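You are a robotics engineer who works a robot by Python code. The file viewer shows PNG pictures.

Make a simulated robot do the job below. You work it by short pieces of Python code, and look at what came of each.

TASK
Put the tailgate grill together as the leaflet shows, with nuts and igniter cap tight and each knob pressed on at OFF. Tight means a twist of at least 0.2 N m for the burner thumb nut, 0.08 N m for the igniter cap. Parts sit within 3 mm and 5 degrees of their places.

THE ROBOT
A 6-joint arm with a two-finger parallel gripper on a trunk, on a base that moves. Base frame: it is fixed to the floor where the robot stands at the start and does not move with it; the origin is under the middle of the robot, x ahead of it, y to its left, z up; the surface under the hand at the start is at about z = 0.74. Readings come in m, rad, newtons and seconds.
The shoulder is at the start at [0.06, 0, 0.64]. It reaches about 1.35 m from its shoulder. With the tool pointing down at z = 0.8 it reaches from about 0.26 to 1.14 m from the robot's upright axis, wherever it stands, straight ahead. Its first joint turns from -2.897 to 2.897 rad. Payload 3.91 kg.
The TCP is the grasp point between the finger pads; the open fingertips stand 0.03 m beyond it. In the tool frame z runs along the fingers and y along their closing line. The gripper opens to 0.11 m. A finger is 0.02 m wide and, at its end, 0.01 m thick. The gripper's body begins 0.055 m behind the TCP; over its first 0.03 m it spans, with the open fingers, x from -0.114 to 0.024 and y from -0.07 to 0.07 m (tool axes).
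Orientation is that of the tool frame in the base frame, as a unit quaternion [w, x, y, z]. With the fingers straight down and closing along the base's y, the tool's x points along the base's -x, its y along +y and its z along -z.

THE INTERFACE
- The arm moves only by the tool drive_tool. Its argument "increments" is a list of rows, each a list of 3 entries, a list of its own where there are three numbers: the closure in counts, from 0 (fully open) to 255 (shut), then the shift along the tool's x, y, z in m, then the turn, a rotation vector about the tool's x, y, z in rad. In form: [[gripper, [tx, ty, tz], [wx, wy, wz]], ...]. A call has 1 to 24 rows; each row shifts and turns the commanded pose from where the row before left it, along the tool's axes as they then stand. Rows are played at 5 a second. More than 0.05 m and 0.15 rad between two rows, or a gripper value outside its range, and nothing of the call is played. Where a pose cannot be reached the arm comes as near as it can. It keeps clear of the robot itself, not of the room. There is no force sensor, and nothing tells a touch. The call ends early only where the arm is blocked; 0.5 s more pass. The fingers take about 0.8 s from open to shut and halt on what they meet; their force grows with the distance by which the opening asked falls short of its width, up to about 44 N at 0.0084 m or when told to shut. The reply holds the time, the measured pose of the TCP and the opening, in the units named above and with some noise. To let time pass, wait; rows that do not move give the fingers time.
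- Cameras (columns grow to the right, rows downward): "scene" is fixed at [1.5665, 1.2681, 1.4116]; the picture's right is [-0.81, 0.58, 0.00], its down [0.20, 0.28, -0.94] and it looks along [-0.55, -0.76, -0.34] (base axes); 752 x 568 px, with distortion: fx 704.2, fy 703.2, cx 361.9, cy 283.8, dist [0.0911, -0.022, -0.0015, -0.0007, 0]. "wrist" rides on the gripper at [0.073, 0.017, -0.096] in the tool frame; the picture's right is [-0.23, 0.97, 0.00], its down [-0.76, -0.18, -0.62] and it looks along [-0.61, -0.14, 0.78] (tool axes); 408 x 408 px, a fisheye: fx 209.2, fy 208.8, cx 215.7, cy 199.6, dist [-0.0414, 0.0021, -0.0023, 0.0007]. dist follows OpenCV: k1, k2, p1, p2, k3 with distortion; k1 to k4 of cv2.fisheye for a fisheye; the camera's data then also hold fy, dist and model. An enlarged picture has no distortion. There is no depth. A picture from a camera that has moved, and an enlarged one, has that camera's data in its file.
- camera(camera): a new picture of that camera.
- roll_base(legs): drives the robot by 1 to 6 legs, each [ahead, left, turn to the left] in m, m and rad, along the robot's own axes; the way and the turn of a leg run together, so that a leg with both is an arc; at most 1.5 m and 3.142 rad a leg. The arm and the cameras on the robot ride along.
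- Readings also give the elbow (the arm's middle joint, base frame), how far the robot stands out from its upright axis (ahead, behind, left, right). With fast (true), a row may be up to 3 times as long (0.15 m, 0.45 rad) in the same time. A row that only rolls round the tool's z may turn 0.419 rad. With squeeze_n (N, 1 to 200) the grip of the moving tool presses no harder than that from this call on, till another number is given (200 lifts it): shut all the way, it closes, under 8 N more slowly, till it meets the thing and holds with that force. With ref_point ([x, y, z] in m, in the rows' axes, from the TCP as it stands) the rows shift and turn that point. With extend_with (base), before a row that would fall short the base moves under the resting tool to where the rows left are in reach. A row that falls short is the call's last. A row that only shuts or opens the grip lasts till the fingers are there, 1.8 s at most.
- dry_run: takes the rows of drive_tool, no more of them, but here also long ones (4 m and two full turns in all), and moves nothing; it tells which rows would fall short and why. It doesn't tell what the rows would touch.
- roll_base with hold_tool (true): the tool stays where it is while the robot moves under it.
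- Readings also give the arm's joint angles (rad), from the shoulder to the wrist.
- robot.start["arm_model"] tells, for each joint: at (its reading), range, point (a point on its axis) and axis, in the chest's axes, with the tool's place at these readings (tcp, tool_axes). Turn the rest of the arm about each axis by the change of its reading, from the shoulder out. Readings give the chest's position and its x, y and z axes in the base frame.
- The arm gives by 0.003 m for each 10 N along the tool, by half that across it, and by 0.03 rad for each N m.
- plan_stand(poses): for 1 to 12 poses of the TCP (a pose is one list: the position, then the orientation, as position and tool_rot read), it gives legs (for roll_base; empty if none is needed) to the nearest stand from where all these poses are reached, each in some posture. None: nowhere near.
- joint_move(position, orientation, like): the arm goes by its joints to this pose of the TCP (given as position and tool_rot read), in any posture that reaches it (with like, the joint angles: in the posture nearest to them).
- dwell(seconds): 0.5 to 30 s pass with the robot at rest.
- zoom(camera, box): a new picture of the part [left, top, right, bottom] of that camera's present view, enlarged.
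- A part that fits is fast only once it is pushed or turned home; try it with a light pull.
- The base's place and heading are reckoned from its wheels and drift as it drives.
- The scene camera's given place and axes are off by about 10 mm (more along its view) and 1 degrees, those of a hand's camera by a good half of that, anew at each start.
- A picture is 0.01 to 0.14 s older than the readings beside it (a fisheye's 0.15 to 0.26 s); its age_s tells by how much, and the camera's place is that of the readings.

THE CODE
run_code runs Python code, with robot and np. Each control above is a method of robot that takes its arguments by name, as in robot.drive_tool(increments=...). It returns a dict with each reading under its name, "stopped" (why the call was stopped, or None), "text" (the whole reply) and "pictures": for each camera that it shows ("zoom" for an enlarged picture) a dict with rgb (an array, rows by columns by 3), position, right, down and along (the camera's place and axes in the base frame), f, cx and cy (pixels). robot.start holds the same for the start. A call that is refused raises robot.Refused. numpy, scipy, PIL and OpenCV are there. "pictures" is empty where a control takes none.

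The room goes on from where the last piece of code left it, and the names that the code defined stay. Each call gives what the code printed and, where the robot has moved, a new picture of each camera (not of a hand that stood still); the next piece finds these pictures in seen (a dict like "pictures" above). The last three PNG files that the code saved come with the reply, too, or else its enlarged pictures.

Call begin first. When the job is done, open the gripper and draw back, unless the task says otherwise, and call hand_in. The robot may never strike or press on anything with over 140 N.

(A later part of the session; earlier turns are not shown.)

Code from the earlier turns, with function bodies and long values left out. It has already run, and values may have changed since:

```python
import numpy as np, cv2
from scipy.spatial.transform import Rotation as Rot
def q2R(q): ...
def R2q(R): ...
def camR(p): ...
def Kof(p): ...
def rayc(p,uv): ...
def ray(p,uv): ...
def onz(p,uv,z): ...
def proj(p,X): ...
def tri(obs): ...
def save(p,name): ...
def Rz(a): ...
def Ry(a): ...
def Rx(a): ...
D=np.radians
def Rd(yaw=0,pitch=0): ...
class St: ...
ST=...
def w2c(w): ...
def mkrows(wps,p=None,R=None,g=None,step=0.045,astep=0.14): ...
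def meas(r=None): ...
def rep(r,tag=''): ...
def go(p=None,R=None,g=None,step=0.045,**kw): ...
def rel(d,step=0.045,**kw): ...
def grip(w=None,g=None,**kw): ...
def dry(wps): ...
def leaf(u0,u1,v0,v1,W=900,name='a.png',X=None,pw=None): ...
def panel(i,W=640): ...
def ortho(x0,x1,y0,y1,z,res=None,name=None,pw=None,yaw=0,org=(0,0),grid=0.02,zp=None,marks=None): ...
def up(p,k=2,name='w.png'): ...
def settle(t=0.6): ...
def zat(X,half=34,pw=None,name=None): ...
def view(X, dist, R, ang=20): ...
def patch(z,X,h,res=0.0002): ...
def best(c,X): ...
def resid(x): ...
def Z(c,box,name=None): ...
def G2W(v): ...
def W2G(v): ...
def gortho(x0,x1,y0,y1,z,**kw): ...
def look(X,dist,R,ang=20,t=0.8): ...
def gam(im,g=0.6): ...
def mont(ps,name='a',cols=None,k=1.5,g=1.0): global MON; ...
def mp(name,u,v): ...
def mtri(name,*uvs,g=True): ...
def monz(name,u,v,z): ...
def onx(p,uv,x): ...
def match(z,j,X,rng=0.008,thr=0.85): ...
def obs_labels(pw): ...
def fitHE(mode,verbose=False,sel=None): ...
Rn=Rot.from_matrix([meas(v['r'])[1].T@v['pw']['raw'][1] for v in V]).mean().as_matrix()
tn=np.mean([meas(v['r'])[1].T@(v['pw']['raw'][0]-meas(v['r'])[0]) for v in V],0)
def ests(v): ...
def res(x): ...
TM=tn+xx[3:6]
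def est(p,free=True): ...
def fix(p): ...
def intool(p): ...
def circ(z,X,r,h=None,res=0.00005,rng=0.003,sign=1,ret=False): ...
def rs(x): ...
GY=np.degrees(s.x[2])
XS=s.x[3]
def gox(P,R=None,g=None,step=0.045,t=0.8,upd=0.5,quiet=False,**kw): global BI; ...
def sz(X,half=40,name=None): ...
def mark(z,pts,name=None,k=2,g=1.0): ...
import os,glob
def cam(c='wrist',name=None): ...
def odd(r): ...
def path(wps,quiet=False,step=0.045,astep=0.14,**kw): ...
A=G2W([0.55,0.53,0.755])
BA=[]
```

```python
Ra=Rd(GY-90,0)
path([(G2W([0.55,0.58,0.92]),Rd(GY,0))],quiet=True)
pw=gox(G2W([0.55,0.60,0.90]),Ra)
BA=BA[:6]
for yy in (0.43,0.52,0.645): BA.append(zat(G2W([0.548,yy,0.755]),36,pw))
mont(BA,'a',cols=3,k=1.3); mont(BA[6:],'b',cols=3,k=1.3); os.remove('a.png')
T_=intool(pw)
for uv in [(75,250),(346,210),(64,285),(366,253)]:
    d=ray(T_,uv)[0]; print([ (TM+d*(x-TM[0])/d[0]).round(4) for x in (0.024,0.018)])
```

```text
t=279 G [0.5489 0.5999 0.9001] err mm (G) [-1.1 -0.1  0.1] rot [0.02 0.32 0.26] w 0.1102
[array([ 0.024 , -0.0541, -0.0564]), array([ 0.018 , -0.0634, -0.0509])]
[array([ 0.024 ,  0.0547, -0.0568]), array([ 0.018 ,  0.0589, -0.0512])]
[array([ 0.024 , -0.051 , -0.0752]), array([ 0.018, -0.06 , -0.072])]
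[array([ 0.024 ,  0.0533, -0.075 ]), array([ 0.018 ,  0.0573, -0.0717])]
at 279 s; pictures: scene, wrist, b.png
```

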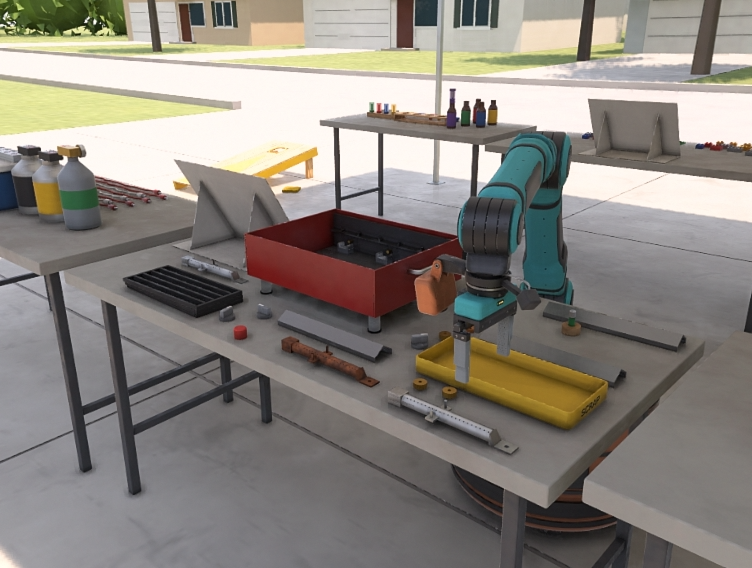

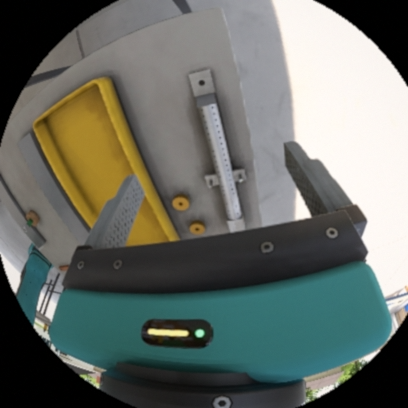

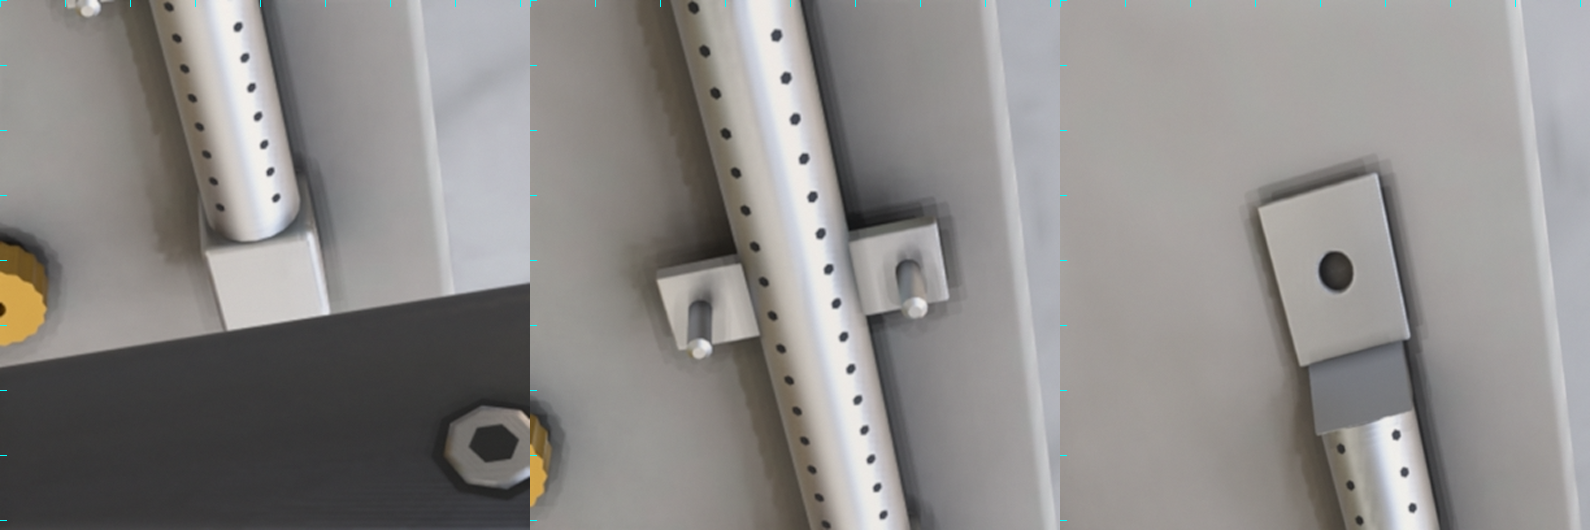

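```python
def T3(nm,*obs):
    X,e=tri([mp(*o) for o in obs]); print(nm,W2G(X),e); return X
hA=T3('hole',('a',1278,317),('a',1320,812),('b',1336,271))
T3('tab',('a',1340,247),('a',1397,861),('b',1259,208)); T3('tab',('a',1331,356),('a',1275,890),('b',1378,174))
p1=T3('pin',('a',750,208),('a',885,806),('b',701,351)); p2=T3('pin',('a',813,437),('a',715,859),('b',915,310))
T3('br',('a',792,141),('a',923,846),('b',658,278)); T3('br',('a',864,436),('a',713,910),('b',936,222))
T3('block',('a',322,268),('a',320,603),('b',206,251));T3('block',('a',373,373),('a',232,641),('b',313,231))
T3('th',('a',1181,330),('a',1320,689),('b',1341,449))
a=monz('a',208,297,0.763); b=monz('a',264,399,0.763)
```

```text
hole [0.5482 0.6503 0.7439] [0.2, 0.4, 0.2]
tab [0.5354 0.6646 0.744 ] [0.4, 0.4, 0.2]
tab [0.5609 0.6649 0.7448] [0.4, 0.3, 0.1]
pin [0.5287 0.5159 0.769 ] [0.4, 0.6, 0.3]
pin [0.5702 0.5161 0.7692] [0.2, 0.2, 0.3]
br [0.5217 0.5245 0.7539] [0.3, 0.3, 0.2]
br [0.5771 0.5247 0.7538] [0.4, 0.2, 0.5]
block [0.5381 0.4411 0.7634] [0.4, 0.3, 0.3]
block [0.5626 0.4409 0.7622] [0.4, 0.3, 0.3]
th [0.5421 0.6193 0.7617] [0.2, 0.4, 0.3]
W [0.8543 0.3343 0.763 ] G [0.5386 0.413  0.763 ]
W [0.8779 0.3398 0.763 ] G [0.5628 0.413  0.763 ]
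at 279 s; pictures: none, as the robot has not moved
```

```python
def bpts(h,yaw,z0):
    u=Rz(D(yaw))[:,0]; v=Rz(D(yaw))[:,1]; h=np.array([h[0],h[1],z0])
    return [h+[0,0,.004],h+u*.1343+v*.0207+[0,0,.029],h+u*.1343-v*.0207+[0,0,.029],h-u*.0145+v*.013+[0,0,.004],h-u*.0145-v*.013+[0,0,.004]]
yA=GY-89.4; Ra=Rd(yA,0); uA=Rz(D(yA))[:,0]
Pg=np.r_[(hA+uA*0.103)[:2],0.7735]
pw=gox(Pg+[0,0,0.05],Ra,w2c(0.04)); z1=zat(hA,40,pw); z2=zat(Pg-[0,0,.02],50,pw)
pw=gox(Pg,Ra,step=0.012); z3=zat(hA,40,pw); z4=zat(Pg-[0,0,.02],50,pw)
mont([mark(z,bpts(hA,yA,0.74),k=1) for z in (z1,z2,z3,z4)],'a')
```

```text
t=281 G [0.5481 0.5472 0.8266] err mm (G) [-1.2 -0.2  3.1] rot [-0.02 -0.13  0.14] w 0.0403
t=283 G [0.5492 0.5464 0.7729] err mm (G) [-0.  -0.9 -0.6] rot [-0.02 -0.11  0.16] w 0.0403
at 283 s; pictures: scene, wrist, a.png
```

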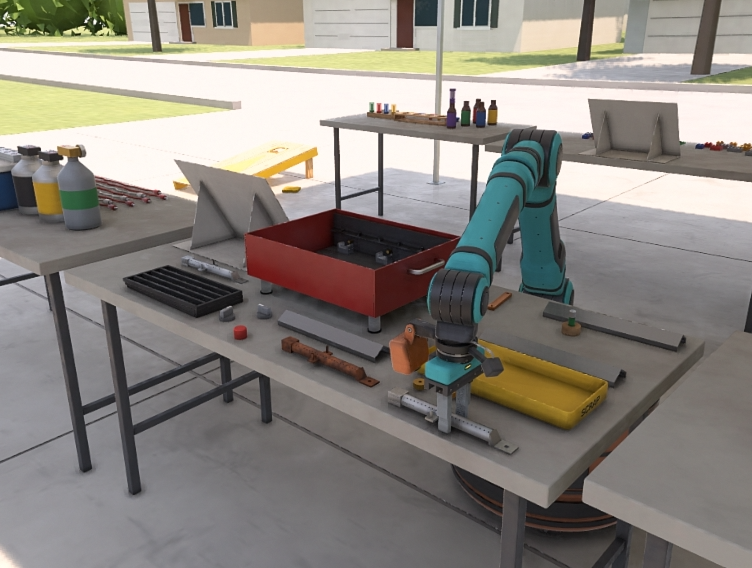

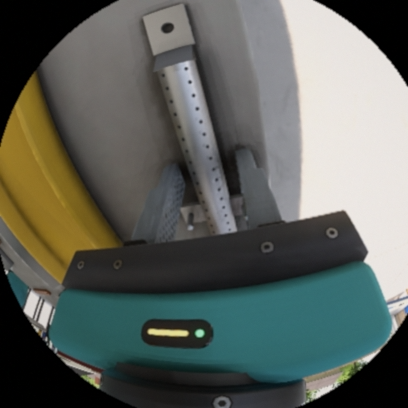

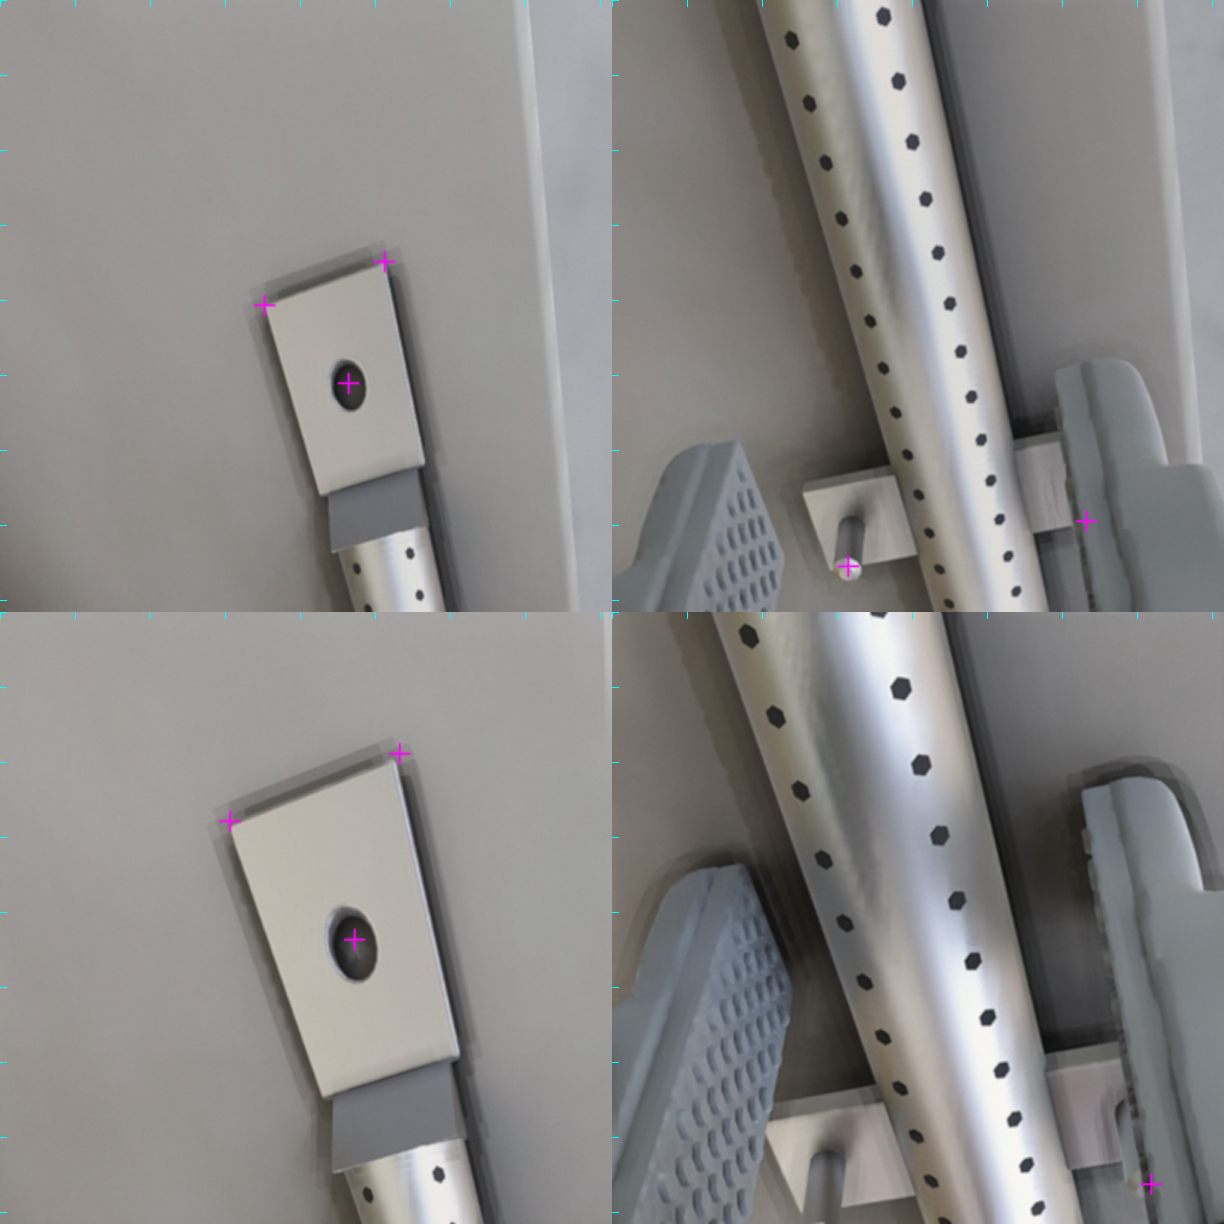

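```python
grip(g=255); settle(); pw=cam(); zt=pw['tcp'][2]
def holeT(pw,zt_tab):
    # hole centre in the tool frame, in the plane z_tool = zt_tab
    z=intool(Z('wrist',[133,0,201,68])); Y,mx,im=circ(z,np.array([0.103,0,zt_tab]),0.0036,sign=-1,ret=True,rng=0.004); return Y,mx,im,z
Y,mx,im1,z1=holeT(pw,zt-0.744); print(Y,mx, zt)
rel([0,0,0.04],step=0.012); settle(); pw=cam(); Y2,mx,im2,z2=holeT(pw,zt-0.744); print(Y2,mx)
z3=intool(Z('wrist',[170,170,250,250]))
mont([im1,im2,z2,mark(z3,[(Y2[0]-.1343,-.0207,zt-.769),(Y2[0]-.1343,.0207,zt-.769),(Y2[0]-.1343+.009,-.0277,zt-.754)],k=1)],'a',k=1.2); sz(G2W([.55,.53,.8]),70,'b');
```

```text
t=283.6 p [0.834  0.4676 0.7728] err mm [-2.1 -1.1  6.6] rot err deg [-0.14 -0.18  0.18] w 0.0211 
[0.1028 0.0006 0.0291] 0.8199748048082351 0.7730603473919249
 t=285.5 p [0.8348 0.4683 0.8128] err mm [-1.3 -0.4  6.6] rot err deg [ 0.02 -0.16  0.18] w 0.0212 
[0.1027 0.0008 0.0291] 0.5445720890950779
at 286 s; pictures: scene, wrist, a.png, b.png
```

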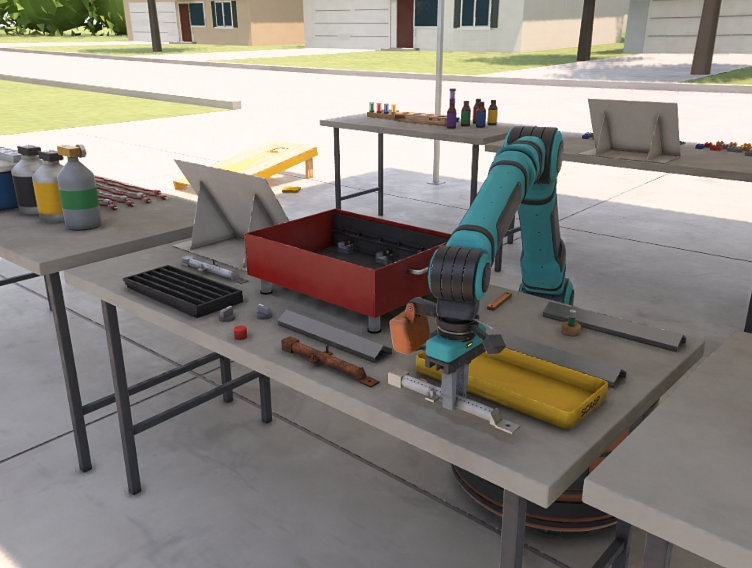

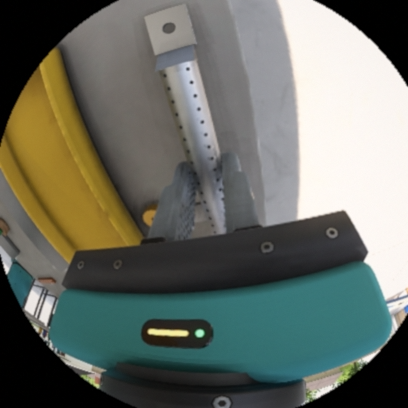

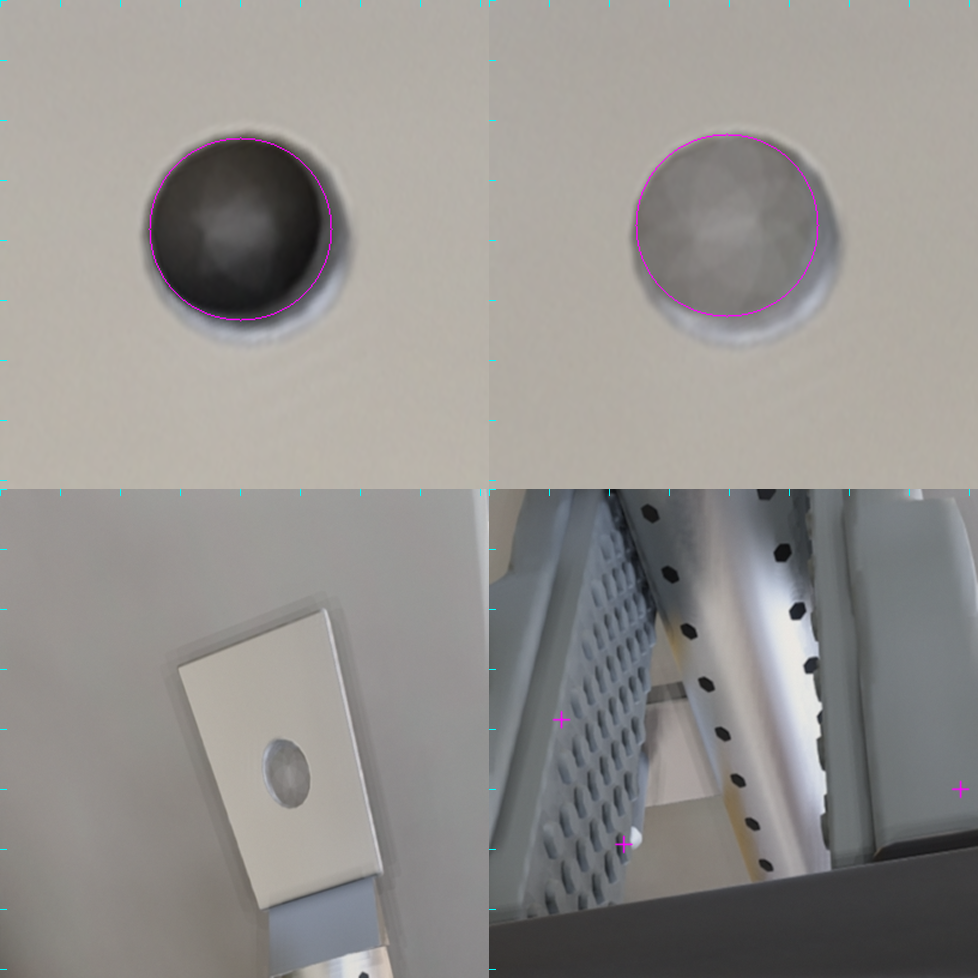

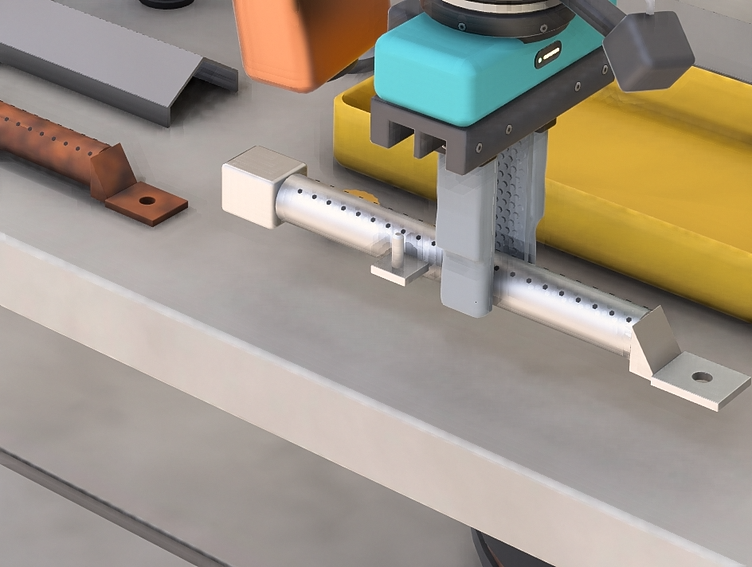

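```python
HT=np.array([0.1031,0.0002,0.0291]); Rb=Rd(GY-180,0)
def studW(k): return G2W([XS,0.14*k,0.8256])
Pp=np.r_[(studW(1)-Rb@HT)[:2],0.8431]
wps=[(ST.p+[0,0,0.17],Ra),(G2W([0.35,0.3,1.0]),Rd(GY-135,0)),(np.r_[Pp[:2],1.0],Rb)]
dry(wps+[(Pp,Rb)])
path(wps,step=0.035,astep=0.1)
BI=np.array([0,-0.0004,0.003])
pw=gox(np.r_[Pp[:2],0.90],Rb,step=0.025)
pw=gox(np.r_[Pp[:2],0.863],Rb,step=0.012)
z=Z('wrist',[133,0,201,68]); mark(z,[studW(1),pw['tcp']+pw['R']@HT],'a'); sz(G2W([0.15,0.14,0.85]),55,'b');
```

```text
every row is in reach
 t=292.1 p [ 0.5957 -0.0081  1.0071] err mm [-0.8 -2.2  7.1] rot err deg [-0.13  0.1   0.21] w 0.0212 
t=294 G [0.2085 0.1392 0.9029] err mm (G) [-1.7 -1.   2.9] rot [-0.07  0.06  0.2 ] w 0.0212
t=296 G [0.2092 0.1395 0.8651] err mm (G) [-1.1 -0.7  2.1] rot [-0.04  0.1   0.15] w 0.0212
at 296 s; pictures: scene, wrist, a.png, b.png
```

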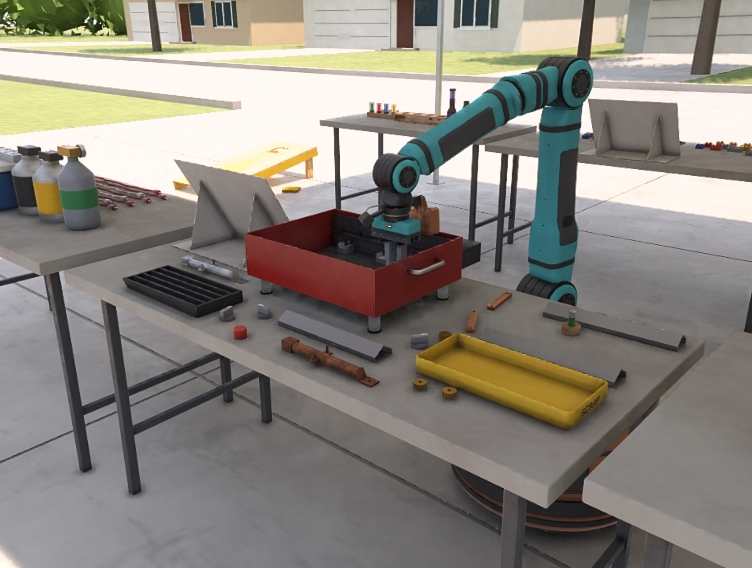

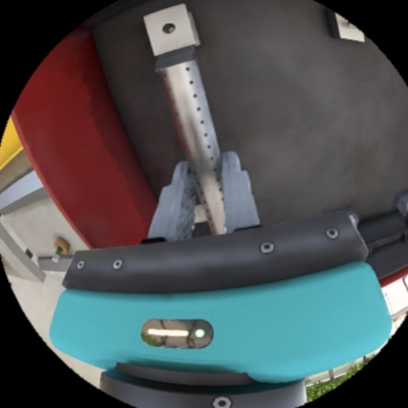

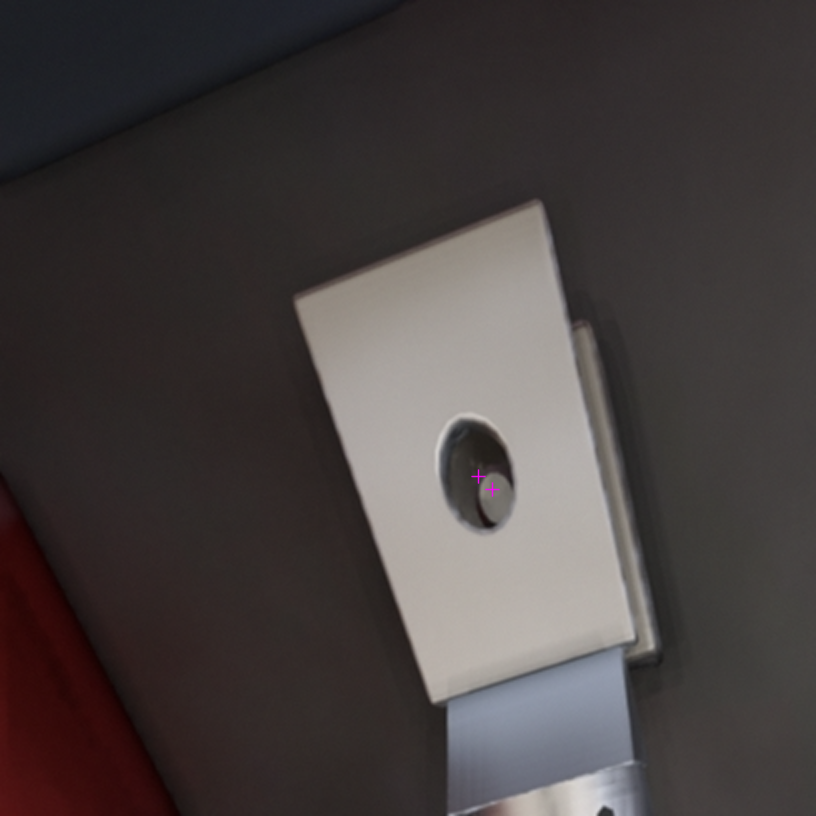

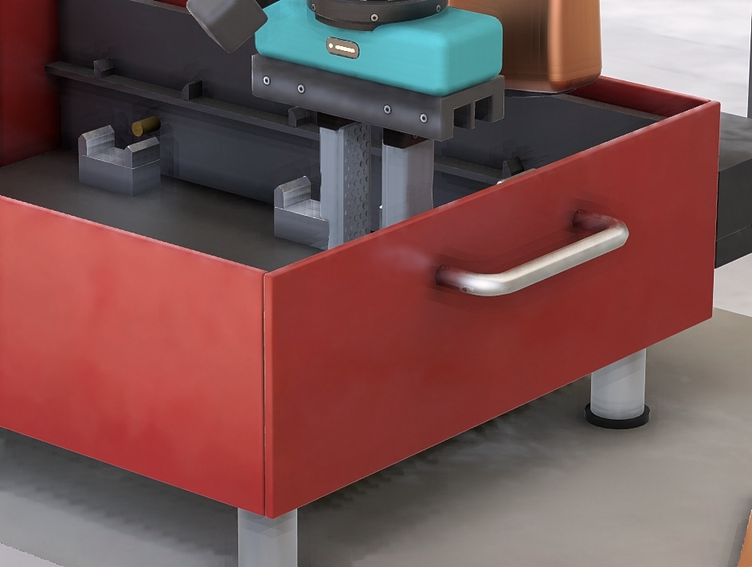

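```python
lib10=r'''
def est(p,free=True):
    pm,Rm=meas(); Rk=p['raw'][1]@Rn.T; pk=p['raw'][0]-Rk@tn
    R=Rot.from_matrix([Rm,Rk]).mean(weights=[.6,.4]).as_matrix()
    q=0.62*pm+0.38*pk
    if free and np.linalg.norm(q-ST.p-BI)<0.0022: q=0.7*q+0.3*(ST.p+BI)
    return q,R
def gd(v): return Rz(D(GY))@np.array(v,float)
def gv(v): return np.round(np.array(v)@Rz(D(GY))*1000,2)
'''
open('lib10.py','w').write(lib10); exec(lib10)
S_=onz(z,(496/2-.5,497/2-.5),0.8256); Hh=pw['tcp']+pw['R']@HT; d=S_-Hh; print(gv(d))
zs=[]
rel([d[0],d[1],-0.0095],step=0.004); settle(); pw=cam(); print(W2G(pw['tcp'])); zs.append(Z('wrist',[133,0,201,68]))
rel([0,0,-0.007],step=0.003); settle(); pw=cam(); print(W2G(pw['tcp'])); zs.append(Z('wrist',[133,0,201,68]))
mont(zs,'a',k=1.5)
```

```text
[  0.48   0.24 -10.18]
 t=297.4 p [ 0.5968 -0.006   0.8561] err mm [-0.8 -1.5  7.1] rot err deg [-0.13  0.1   0.21] w 0.0212 
[0.2098 0.14   0.8557]
 t=299.0 p [ 0.5979 -0.0048  0.8491] err mm [ 0.3 -0.3  7.1] rot err deg [-0.11 -0.01  0.09] w 0.0212 
[0.2109 0.1404 0.8484]
at 300 s; pictures: scene, wrist, a.png
```

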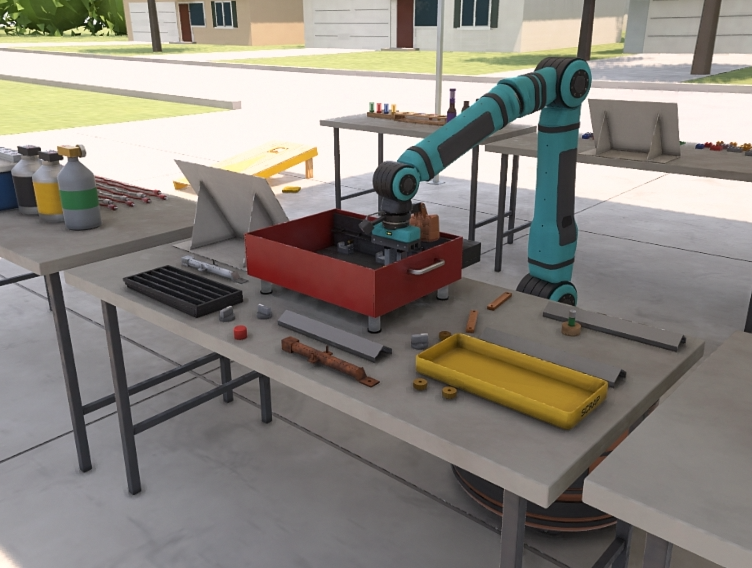

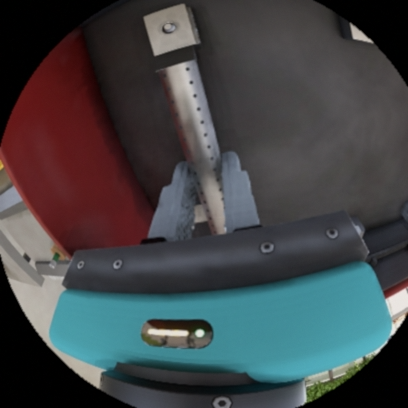

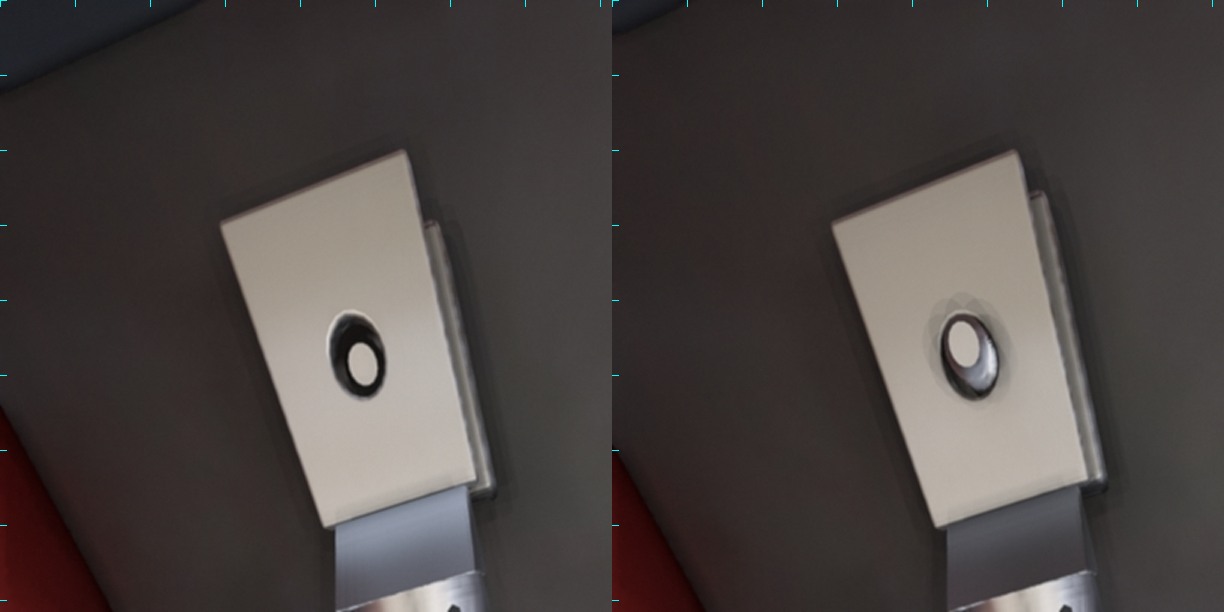

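```python
rel([0,0,-0.005],step=0.002); settle(); pw=cam(); print(W2G(pw['tcp'])); zs=[Z('wrist',[133,0,201,68])]
grip(0.036); settle(); pw=cam(); zs.append(Z('wrist',[133,0,201,68]))
rel([0,0,0.10],step=0.025); BI=np.array([-0.0005,-0.0008,0.0065])
pw=gox(G2W([0.08,0.12,0.97]),Rb,0); zs.append(zat(G2W([0.09,0.14,0.83]),34,pw)); zs.append(zat(G2W([0.18,0.14,0.83]),34,pw))
mont(zs,'a',k=1.3,g=.7)
```

```text
t=300.6 p [ 0.5964 -0.004   0.8442] err mm [-1.2  0.5  7.2] rot err deg [-0.11 -0.01  0.09] w 0.0212 
[0.21   0.1412 0.8434]
 t=302.1 p [ 0.5967 -0.004   0.844 ] err mm [-0.9  0.5  7. ] rot err deg [-0.13  0.1   0.09] w 0.0360 
 t=304.0 p [ 0.5962 -0.004   0.9432] err mm [-1.4  0.5  6.2] rot err deg [-0.13  0.1   0.09] w 0.0360 
t=306 G [0.0785 0.1196 0.9706] err mm (G) [-1.5 -0.4  0.6] rot [0.02 0.04 0.2 ] w 0.1096
at 306 s; pictures: scene, wrist, a.png
```

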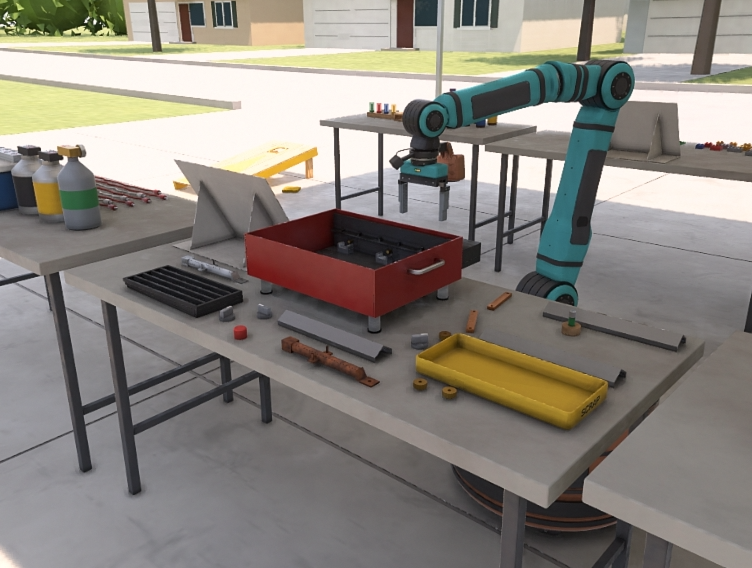

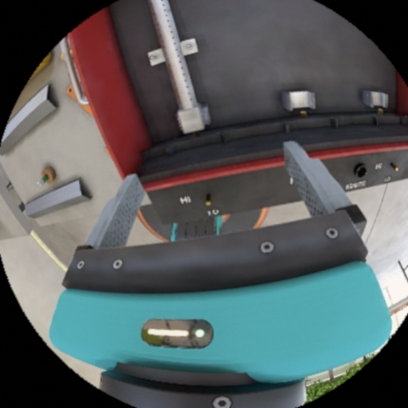

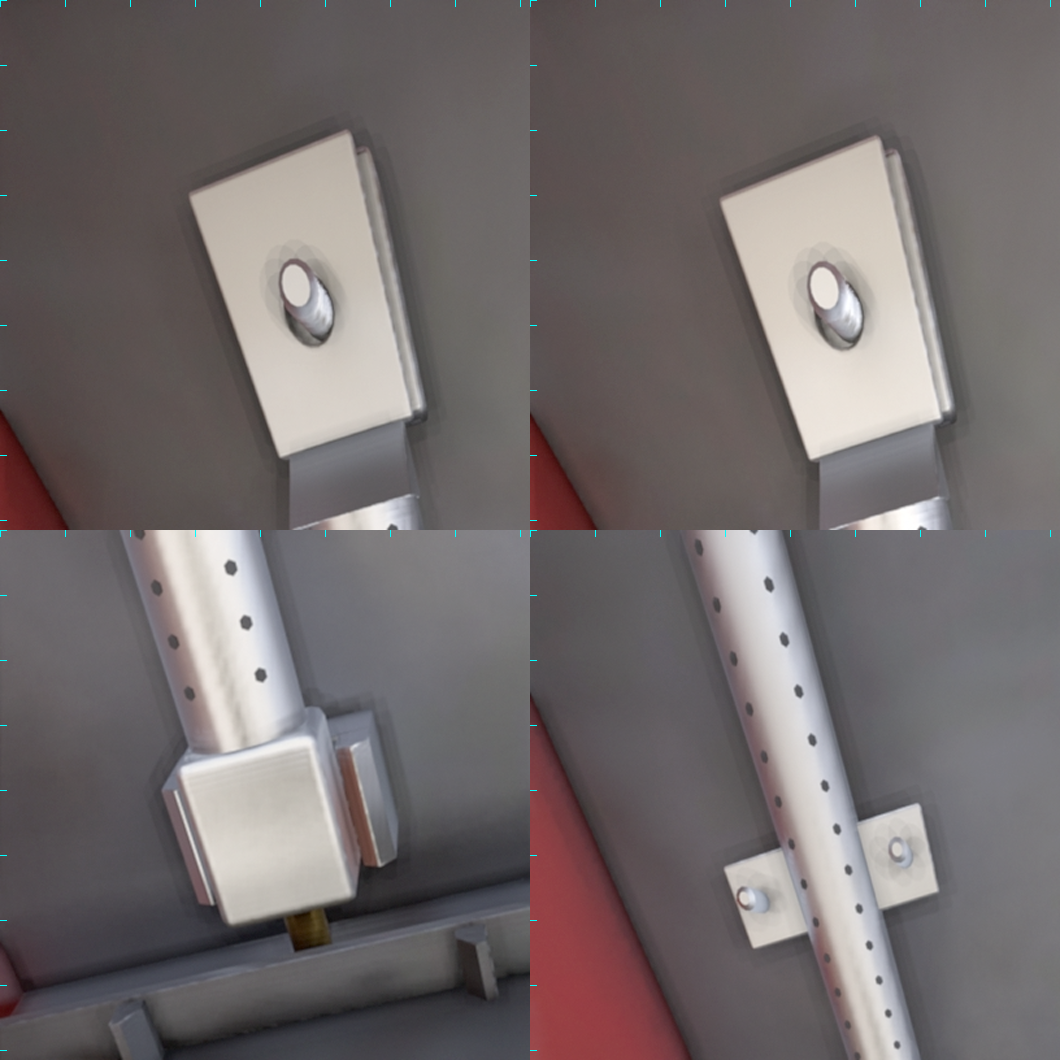

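```python
path([(G2W([0.15,0.05,1.12]),Rd(GY-90,0)),(G2W([0.1,-0.45,1.15]),Rd(GY-10,-10))],quiet=True)
pw=gox(G2W([0.10,-0.48,1.12]),Rd(GY,-10)); VR1=pw
gortho(-0.12,0.2,-0.75,-0.2,0.755,name='a',pw=pw,grid=0.05)
pw=gox(G2W([0.46,-0.42,1.12]),Rd(GY,-10)); VR2=pw
gortho(0.1,0.62,-0.75,-0.05,0.755,name='b',pw=pw,grid=0.05); up(pw)
```

```text
!! t=311.5 p [ 0.6205 -0.587   1.1538] err mm [-2.5 18.7  3.8] rot err deg [-0.55 -0.5  -2.95] w 0.1096 
['out of reach, approached as far as the arm can: row 24 (row 24: joint 5 at its end (1 is at the shoulder); short by 0.021 m and 0.052 rad)']
Traceback (most recent call last):
  File "code54", line 1, in <module>
    path([(G2W([0.15,0.05,1.12]),Rd(GY-90,0)),(G2W([0.1,-0.45,1.15]),Rd(GY-10,-10))],quiet=True)
    ~~~~^^^^^^^^^^^^^^^^^^^^^^^^^^^^^^^^^^^^^^^^^^^^^^^^^^^^^^^^^^^^^^^^^^^^^^^^^^^^^^^^^^^^^^^^
RuntimeError: stopped
at 312 s; pictures: scene, wrist
```

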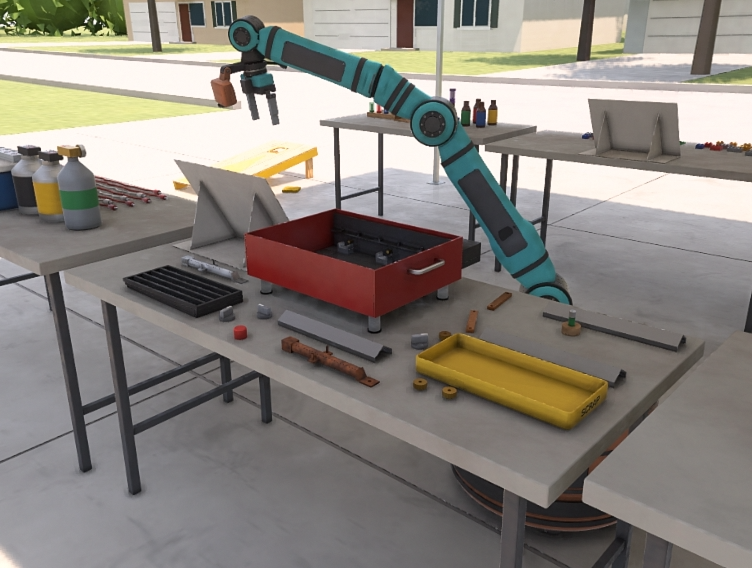

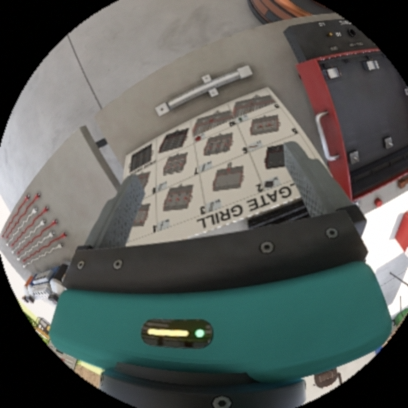

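```python
lib11=r'''
def path(wps,quiet=False,step=0.045,astep=0.14,**kw):
    rows,poses=mkrows(wps,step=step,astep=astep)
    for i in range(0,len(rows),24):
        if max(np.abs(r_[1]).max()+np.abs(r_[2]).max() for r_ in rows[i:i+24])>1e-6:
            t=robot.dry_run(increments=rows[i:i+24])['text']
            if 'every row is in reach' not in t: print('at G',W2G(ST.p),t); raise RuntimeError('not in reach; not moved')
        r=robot.drive_tool(increments=rows[i:i+24],**kw); ST.last=r
        ST.p,ST.R,ST.g=poses[min(i+23,len(rows)-1)]
        o=[l for l in odd(r) if not l.startswith('joints allow')]
        if r['stopped'] or o:
            rep(r,'!!'); print(o); ST.poses=poses[i:i+24]
            if r['stopped'] or any('short' in l for l in o):
                p,R=meas(r); ST.p=p-BI; ST.R=R; raise RuntimeError('stopped')
    if not quiet: rep(r)
    return r
'''
open('lib11.py','w').write(lib11); exec(lib11)
settle(); pw=cam(); gortho(-0.12,0.2,-0.75,-0.2,0.755,name='a',pw=pw,grid=0.05)
pw=gox(G2W([0.1,-0.40,1.13]),Rd(GY-10,5))
pw=gox(G2W([0.42,-0.36,1.08]),Rd(GY-20,12)); VR2=pw
gortho(0.1,0.62,-0.75,-0.05,0.755,name='b',pw=pw,grid=0.05); up(pw)
```

```text
t=314 G [ 0.0985 -0.4007  1.1296] err mm (G) [-1.5 -0.7 -0.4] rot [ 0.07 -0.19 -0.09] w 0.1096
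t=318 G [ 0.4203 -0.3596  1.0801] err mm (G) [0.3 0.4 0.1] rot [ 0.07 -0.12  0.18] w 0.1096
at 318 s; pictures: scene, wrist, a.png, b.png, w.png
```

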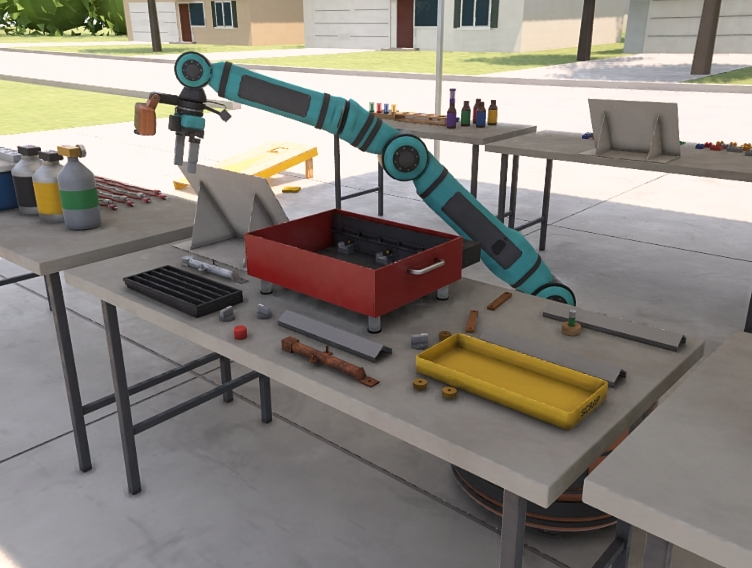

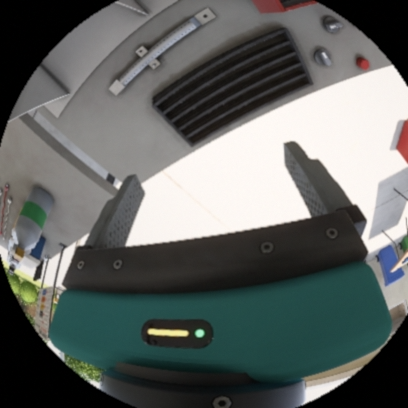

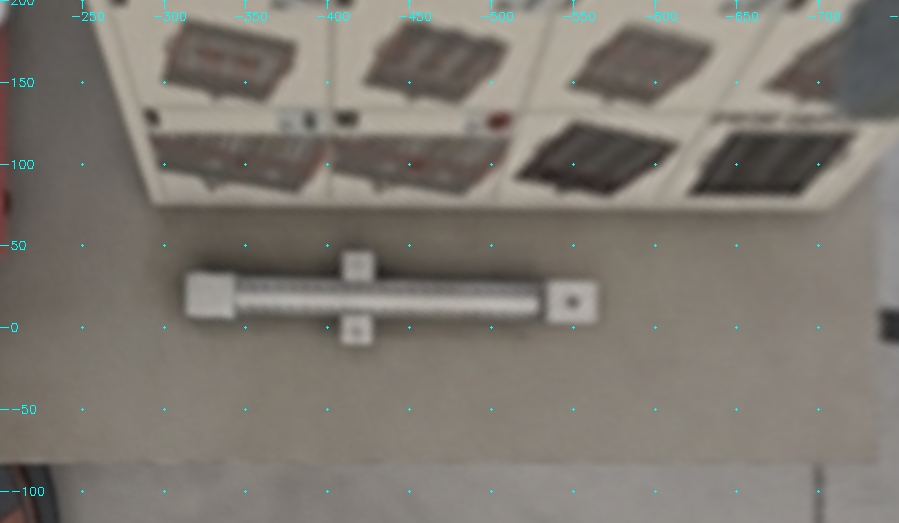

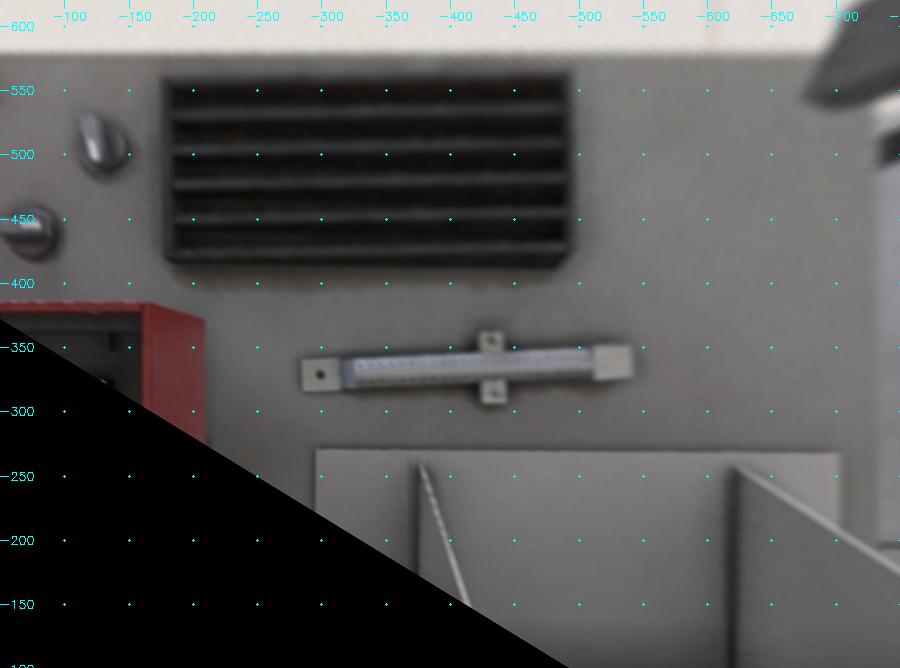

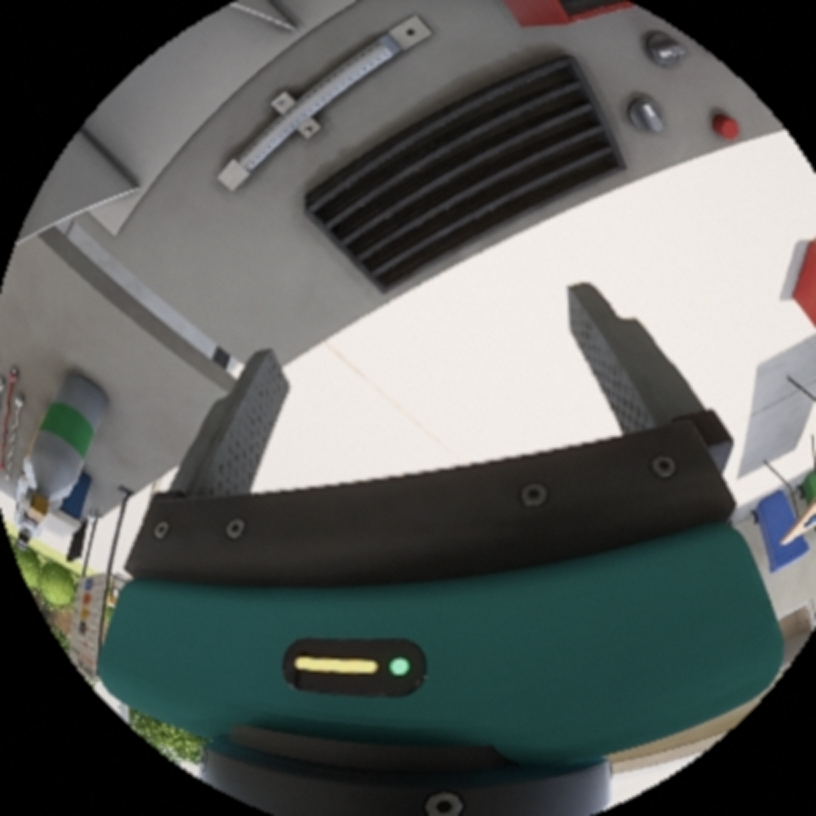

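```python
lib12=r'''
from scipy.optimize import least_squares
AM=robot.start['arm_model']; JI=[0,1,3,4,5,6]
def fk(q,chest=None):
    chest=np.array(ST.last['chest position']) if chest is None else chest
    hd=globals().get('HEAD',0.0)
    R=Rz(hd); t=np.array(chest,float); Ts={}
    for i in JI:
        a=np.array(AM['axis'][i]); a/=np.linalg.norm(a); p=np.array(AM['point'][i]); Ri=Rot.from_rotvec(a*(q[i]-AM['at'][i])).as_matrix()
        t=t+R@(p-Ri@p); R=R@Ri; Ts[i]=(R.copy(),t.copy())
    f=lambda i,p:Ts[i][0]@np.array(p)+Ts[i][1]
    P=AM['point']; w=np.array(P[5]); a4=np.array(AM['axis'][4])
    return dict(sh=f(1,P[1]),el=f(3,P[3]),f0=f(3,w-a4*0.50),wr=f(4,w),wax=Ts[4][0]@AM['axis'][5],eax=Ts[3][0]@AM['axis'][3],tcp=f(6,AM['tcp']),R=Ts[6][0]@np.array(AM['tool_axes']).T)
def ik(P,R,q0=None,chest=None):
    q0=np.array(ST.last['joint angles'] if q0 is None else q0,float)
    def r(x):
        q=np.zeros(7); q[JI]=x; F=fk(q,chest); return np.r_[F['tcp']-P,0.2*Rot.from_matrix(F['R']@R.T).as_rotvec()]
    s=least_squares(r,q0[JI]); q=np.zeros(7); q[JI]=s.x; return q,np.linalg.norm(s.fun)
'''
open('lib12.py','w').write(lib12); exec(lib12)
F=fk(ST.last['joint angles']); print(F['tcp'],ST.last['position'],F['el'],ST.last['elbow'],W2G(F['sh']),W2G(F['wr']))
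zc=Z('scene',[130,30,580,330]); za=Z('scene',[150,30,310,180]); zb=Z('scene',[380,130,600,330])
pts=[F['sh'],F['el'],F['f0'],F['wr'],F['tcp'],G2W([.3707,.2158,.9]),G2W([.3707,-.2158,.9]),G2W([.038,.2158,.9]),G2W([.038,-.2158,.9]),G2W([.248,-.293,.996]),G2W([.248,-.70,.996])]
mark(zc,pts,'a',k=1.6); mark(za,pts,'b',k=1); mark(zb,pts,'c',k=1); print(zc['f'],za['f'],zb['f'],[round(float((p-zc['position'])@zc['along']),3) for p in pts])
```

```text
[ 0.9093 -0.4437  1.0883] [0.9145, -0.4446, 1.08] [ 0.4226 -0.1974  1.0699] [0.4195, -0.1979, 1.0676] [-0.3085  0.2668  0.6398] [ 0.3733 -0.3423  1.2883]
1187.6 2696.5 2002.3 [2.057, 1.864, 1.84, 1.731, 1.778, 1.519, 1.786, 1.755, 2.022, 1.888, 2.14]
at 318 s; pictures: a.png, b.png, c.png
```

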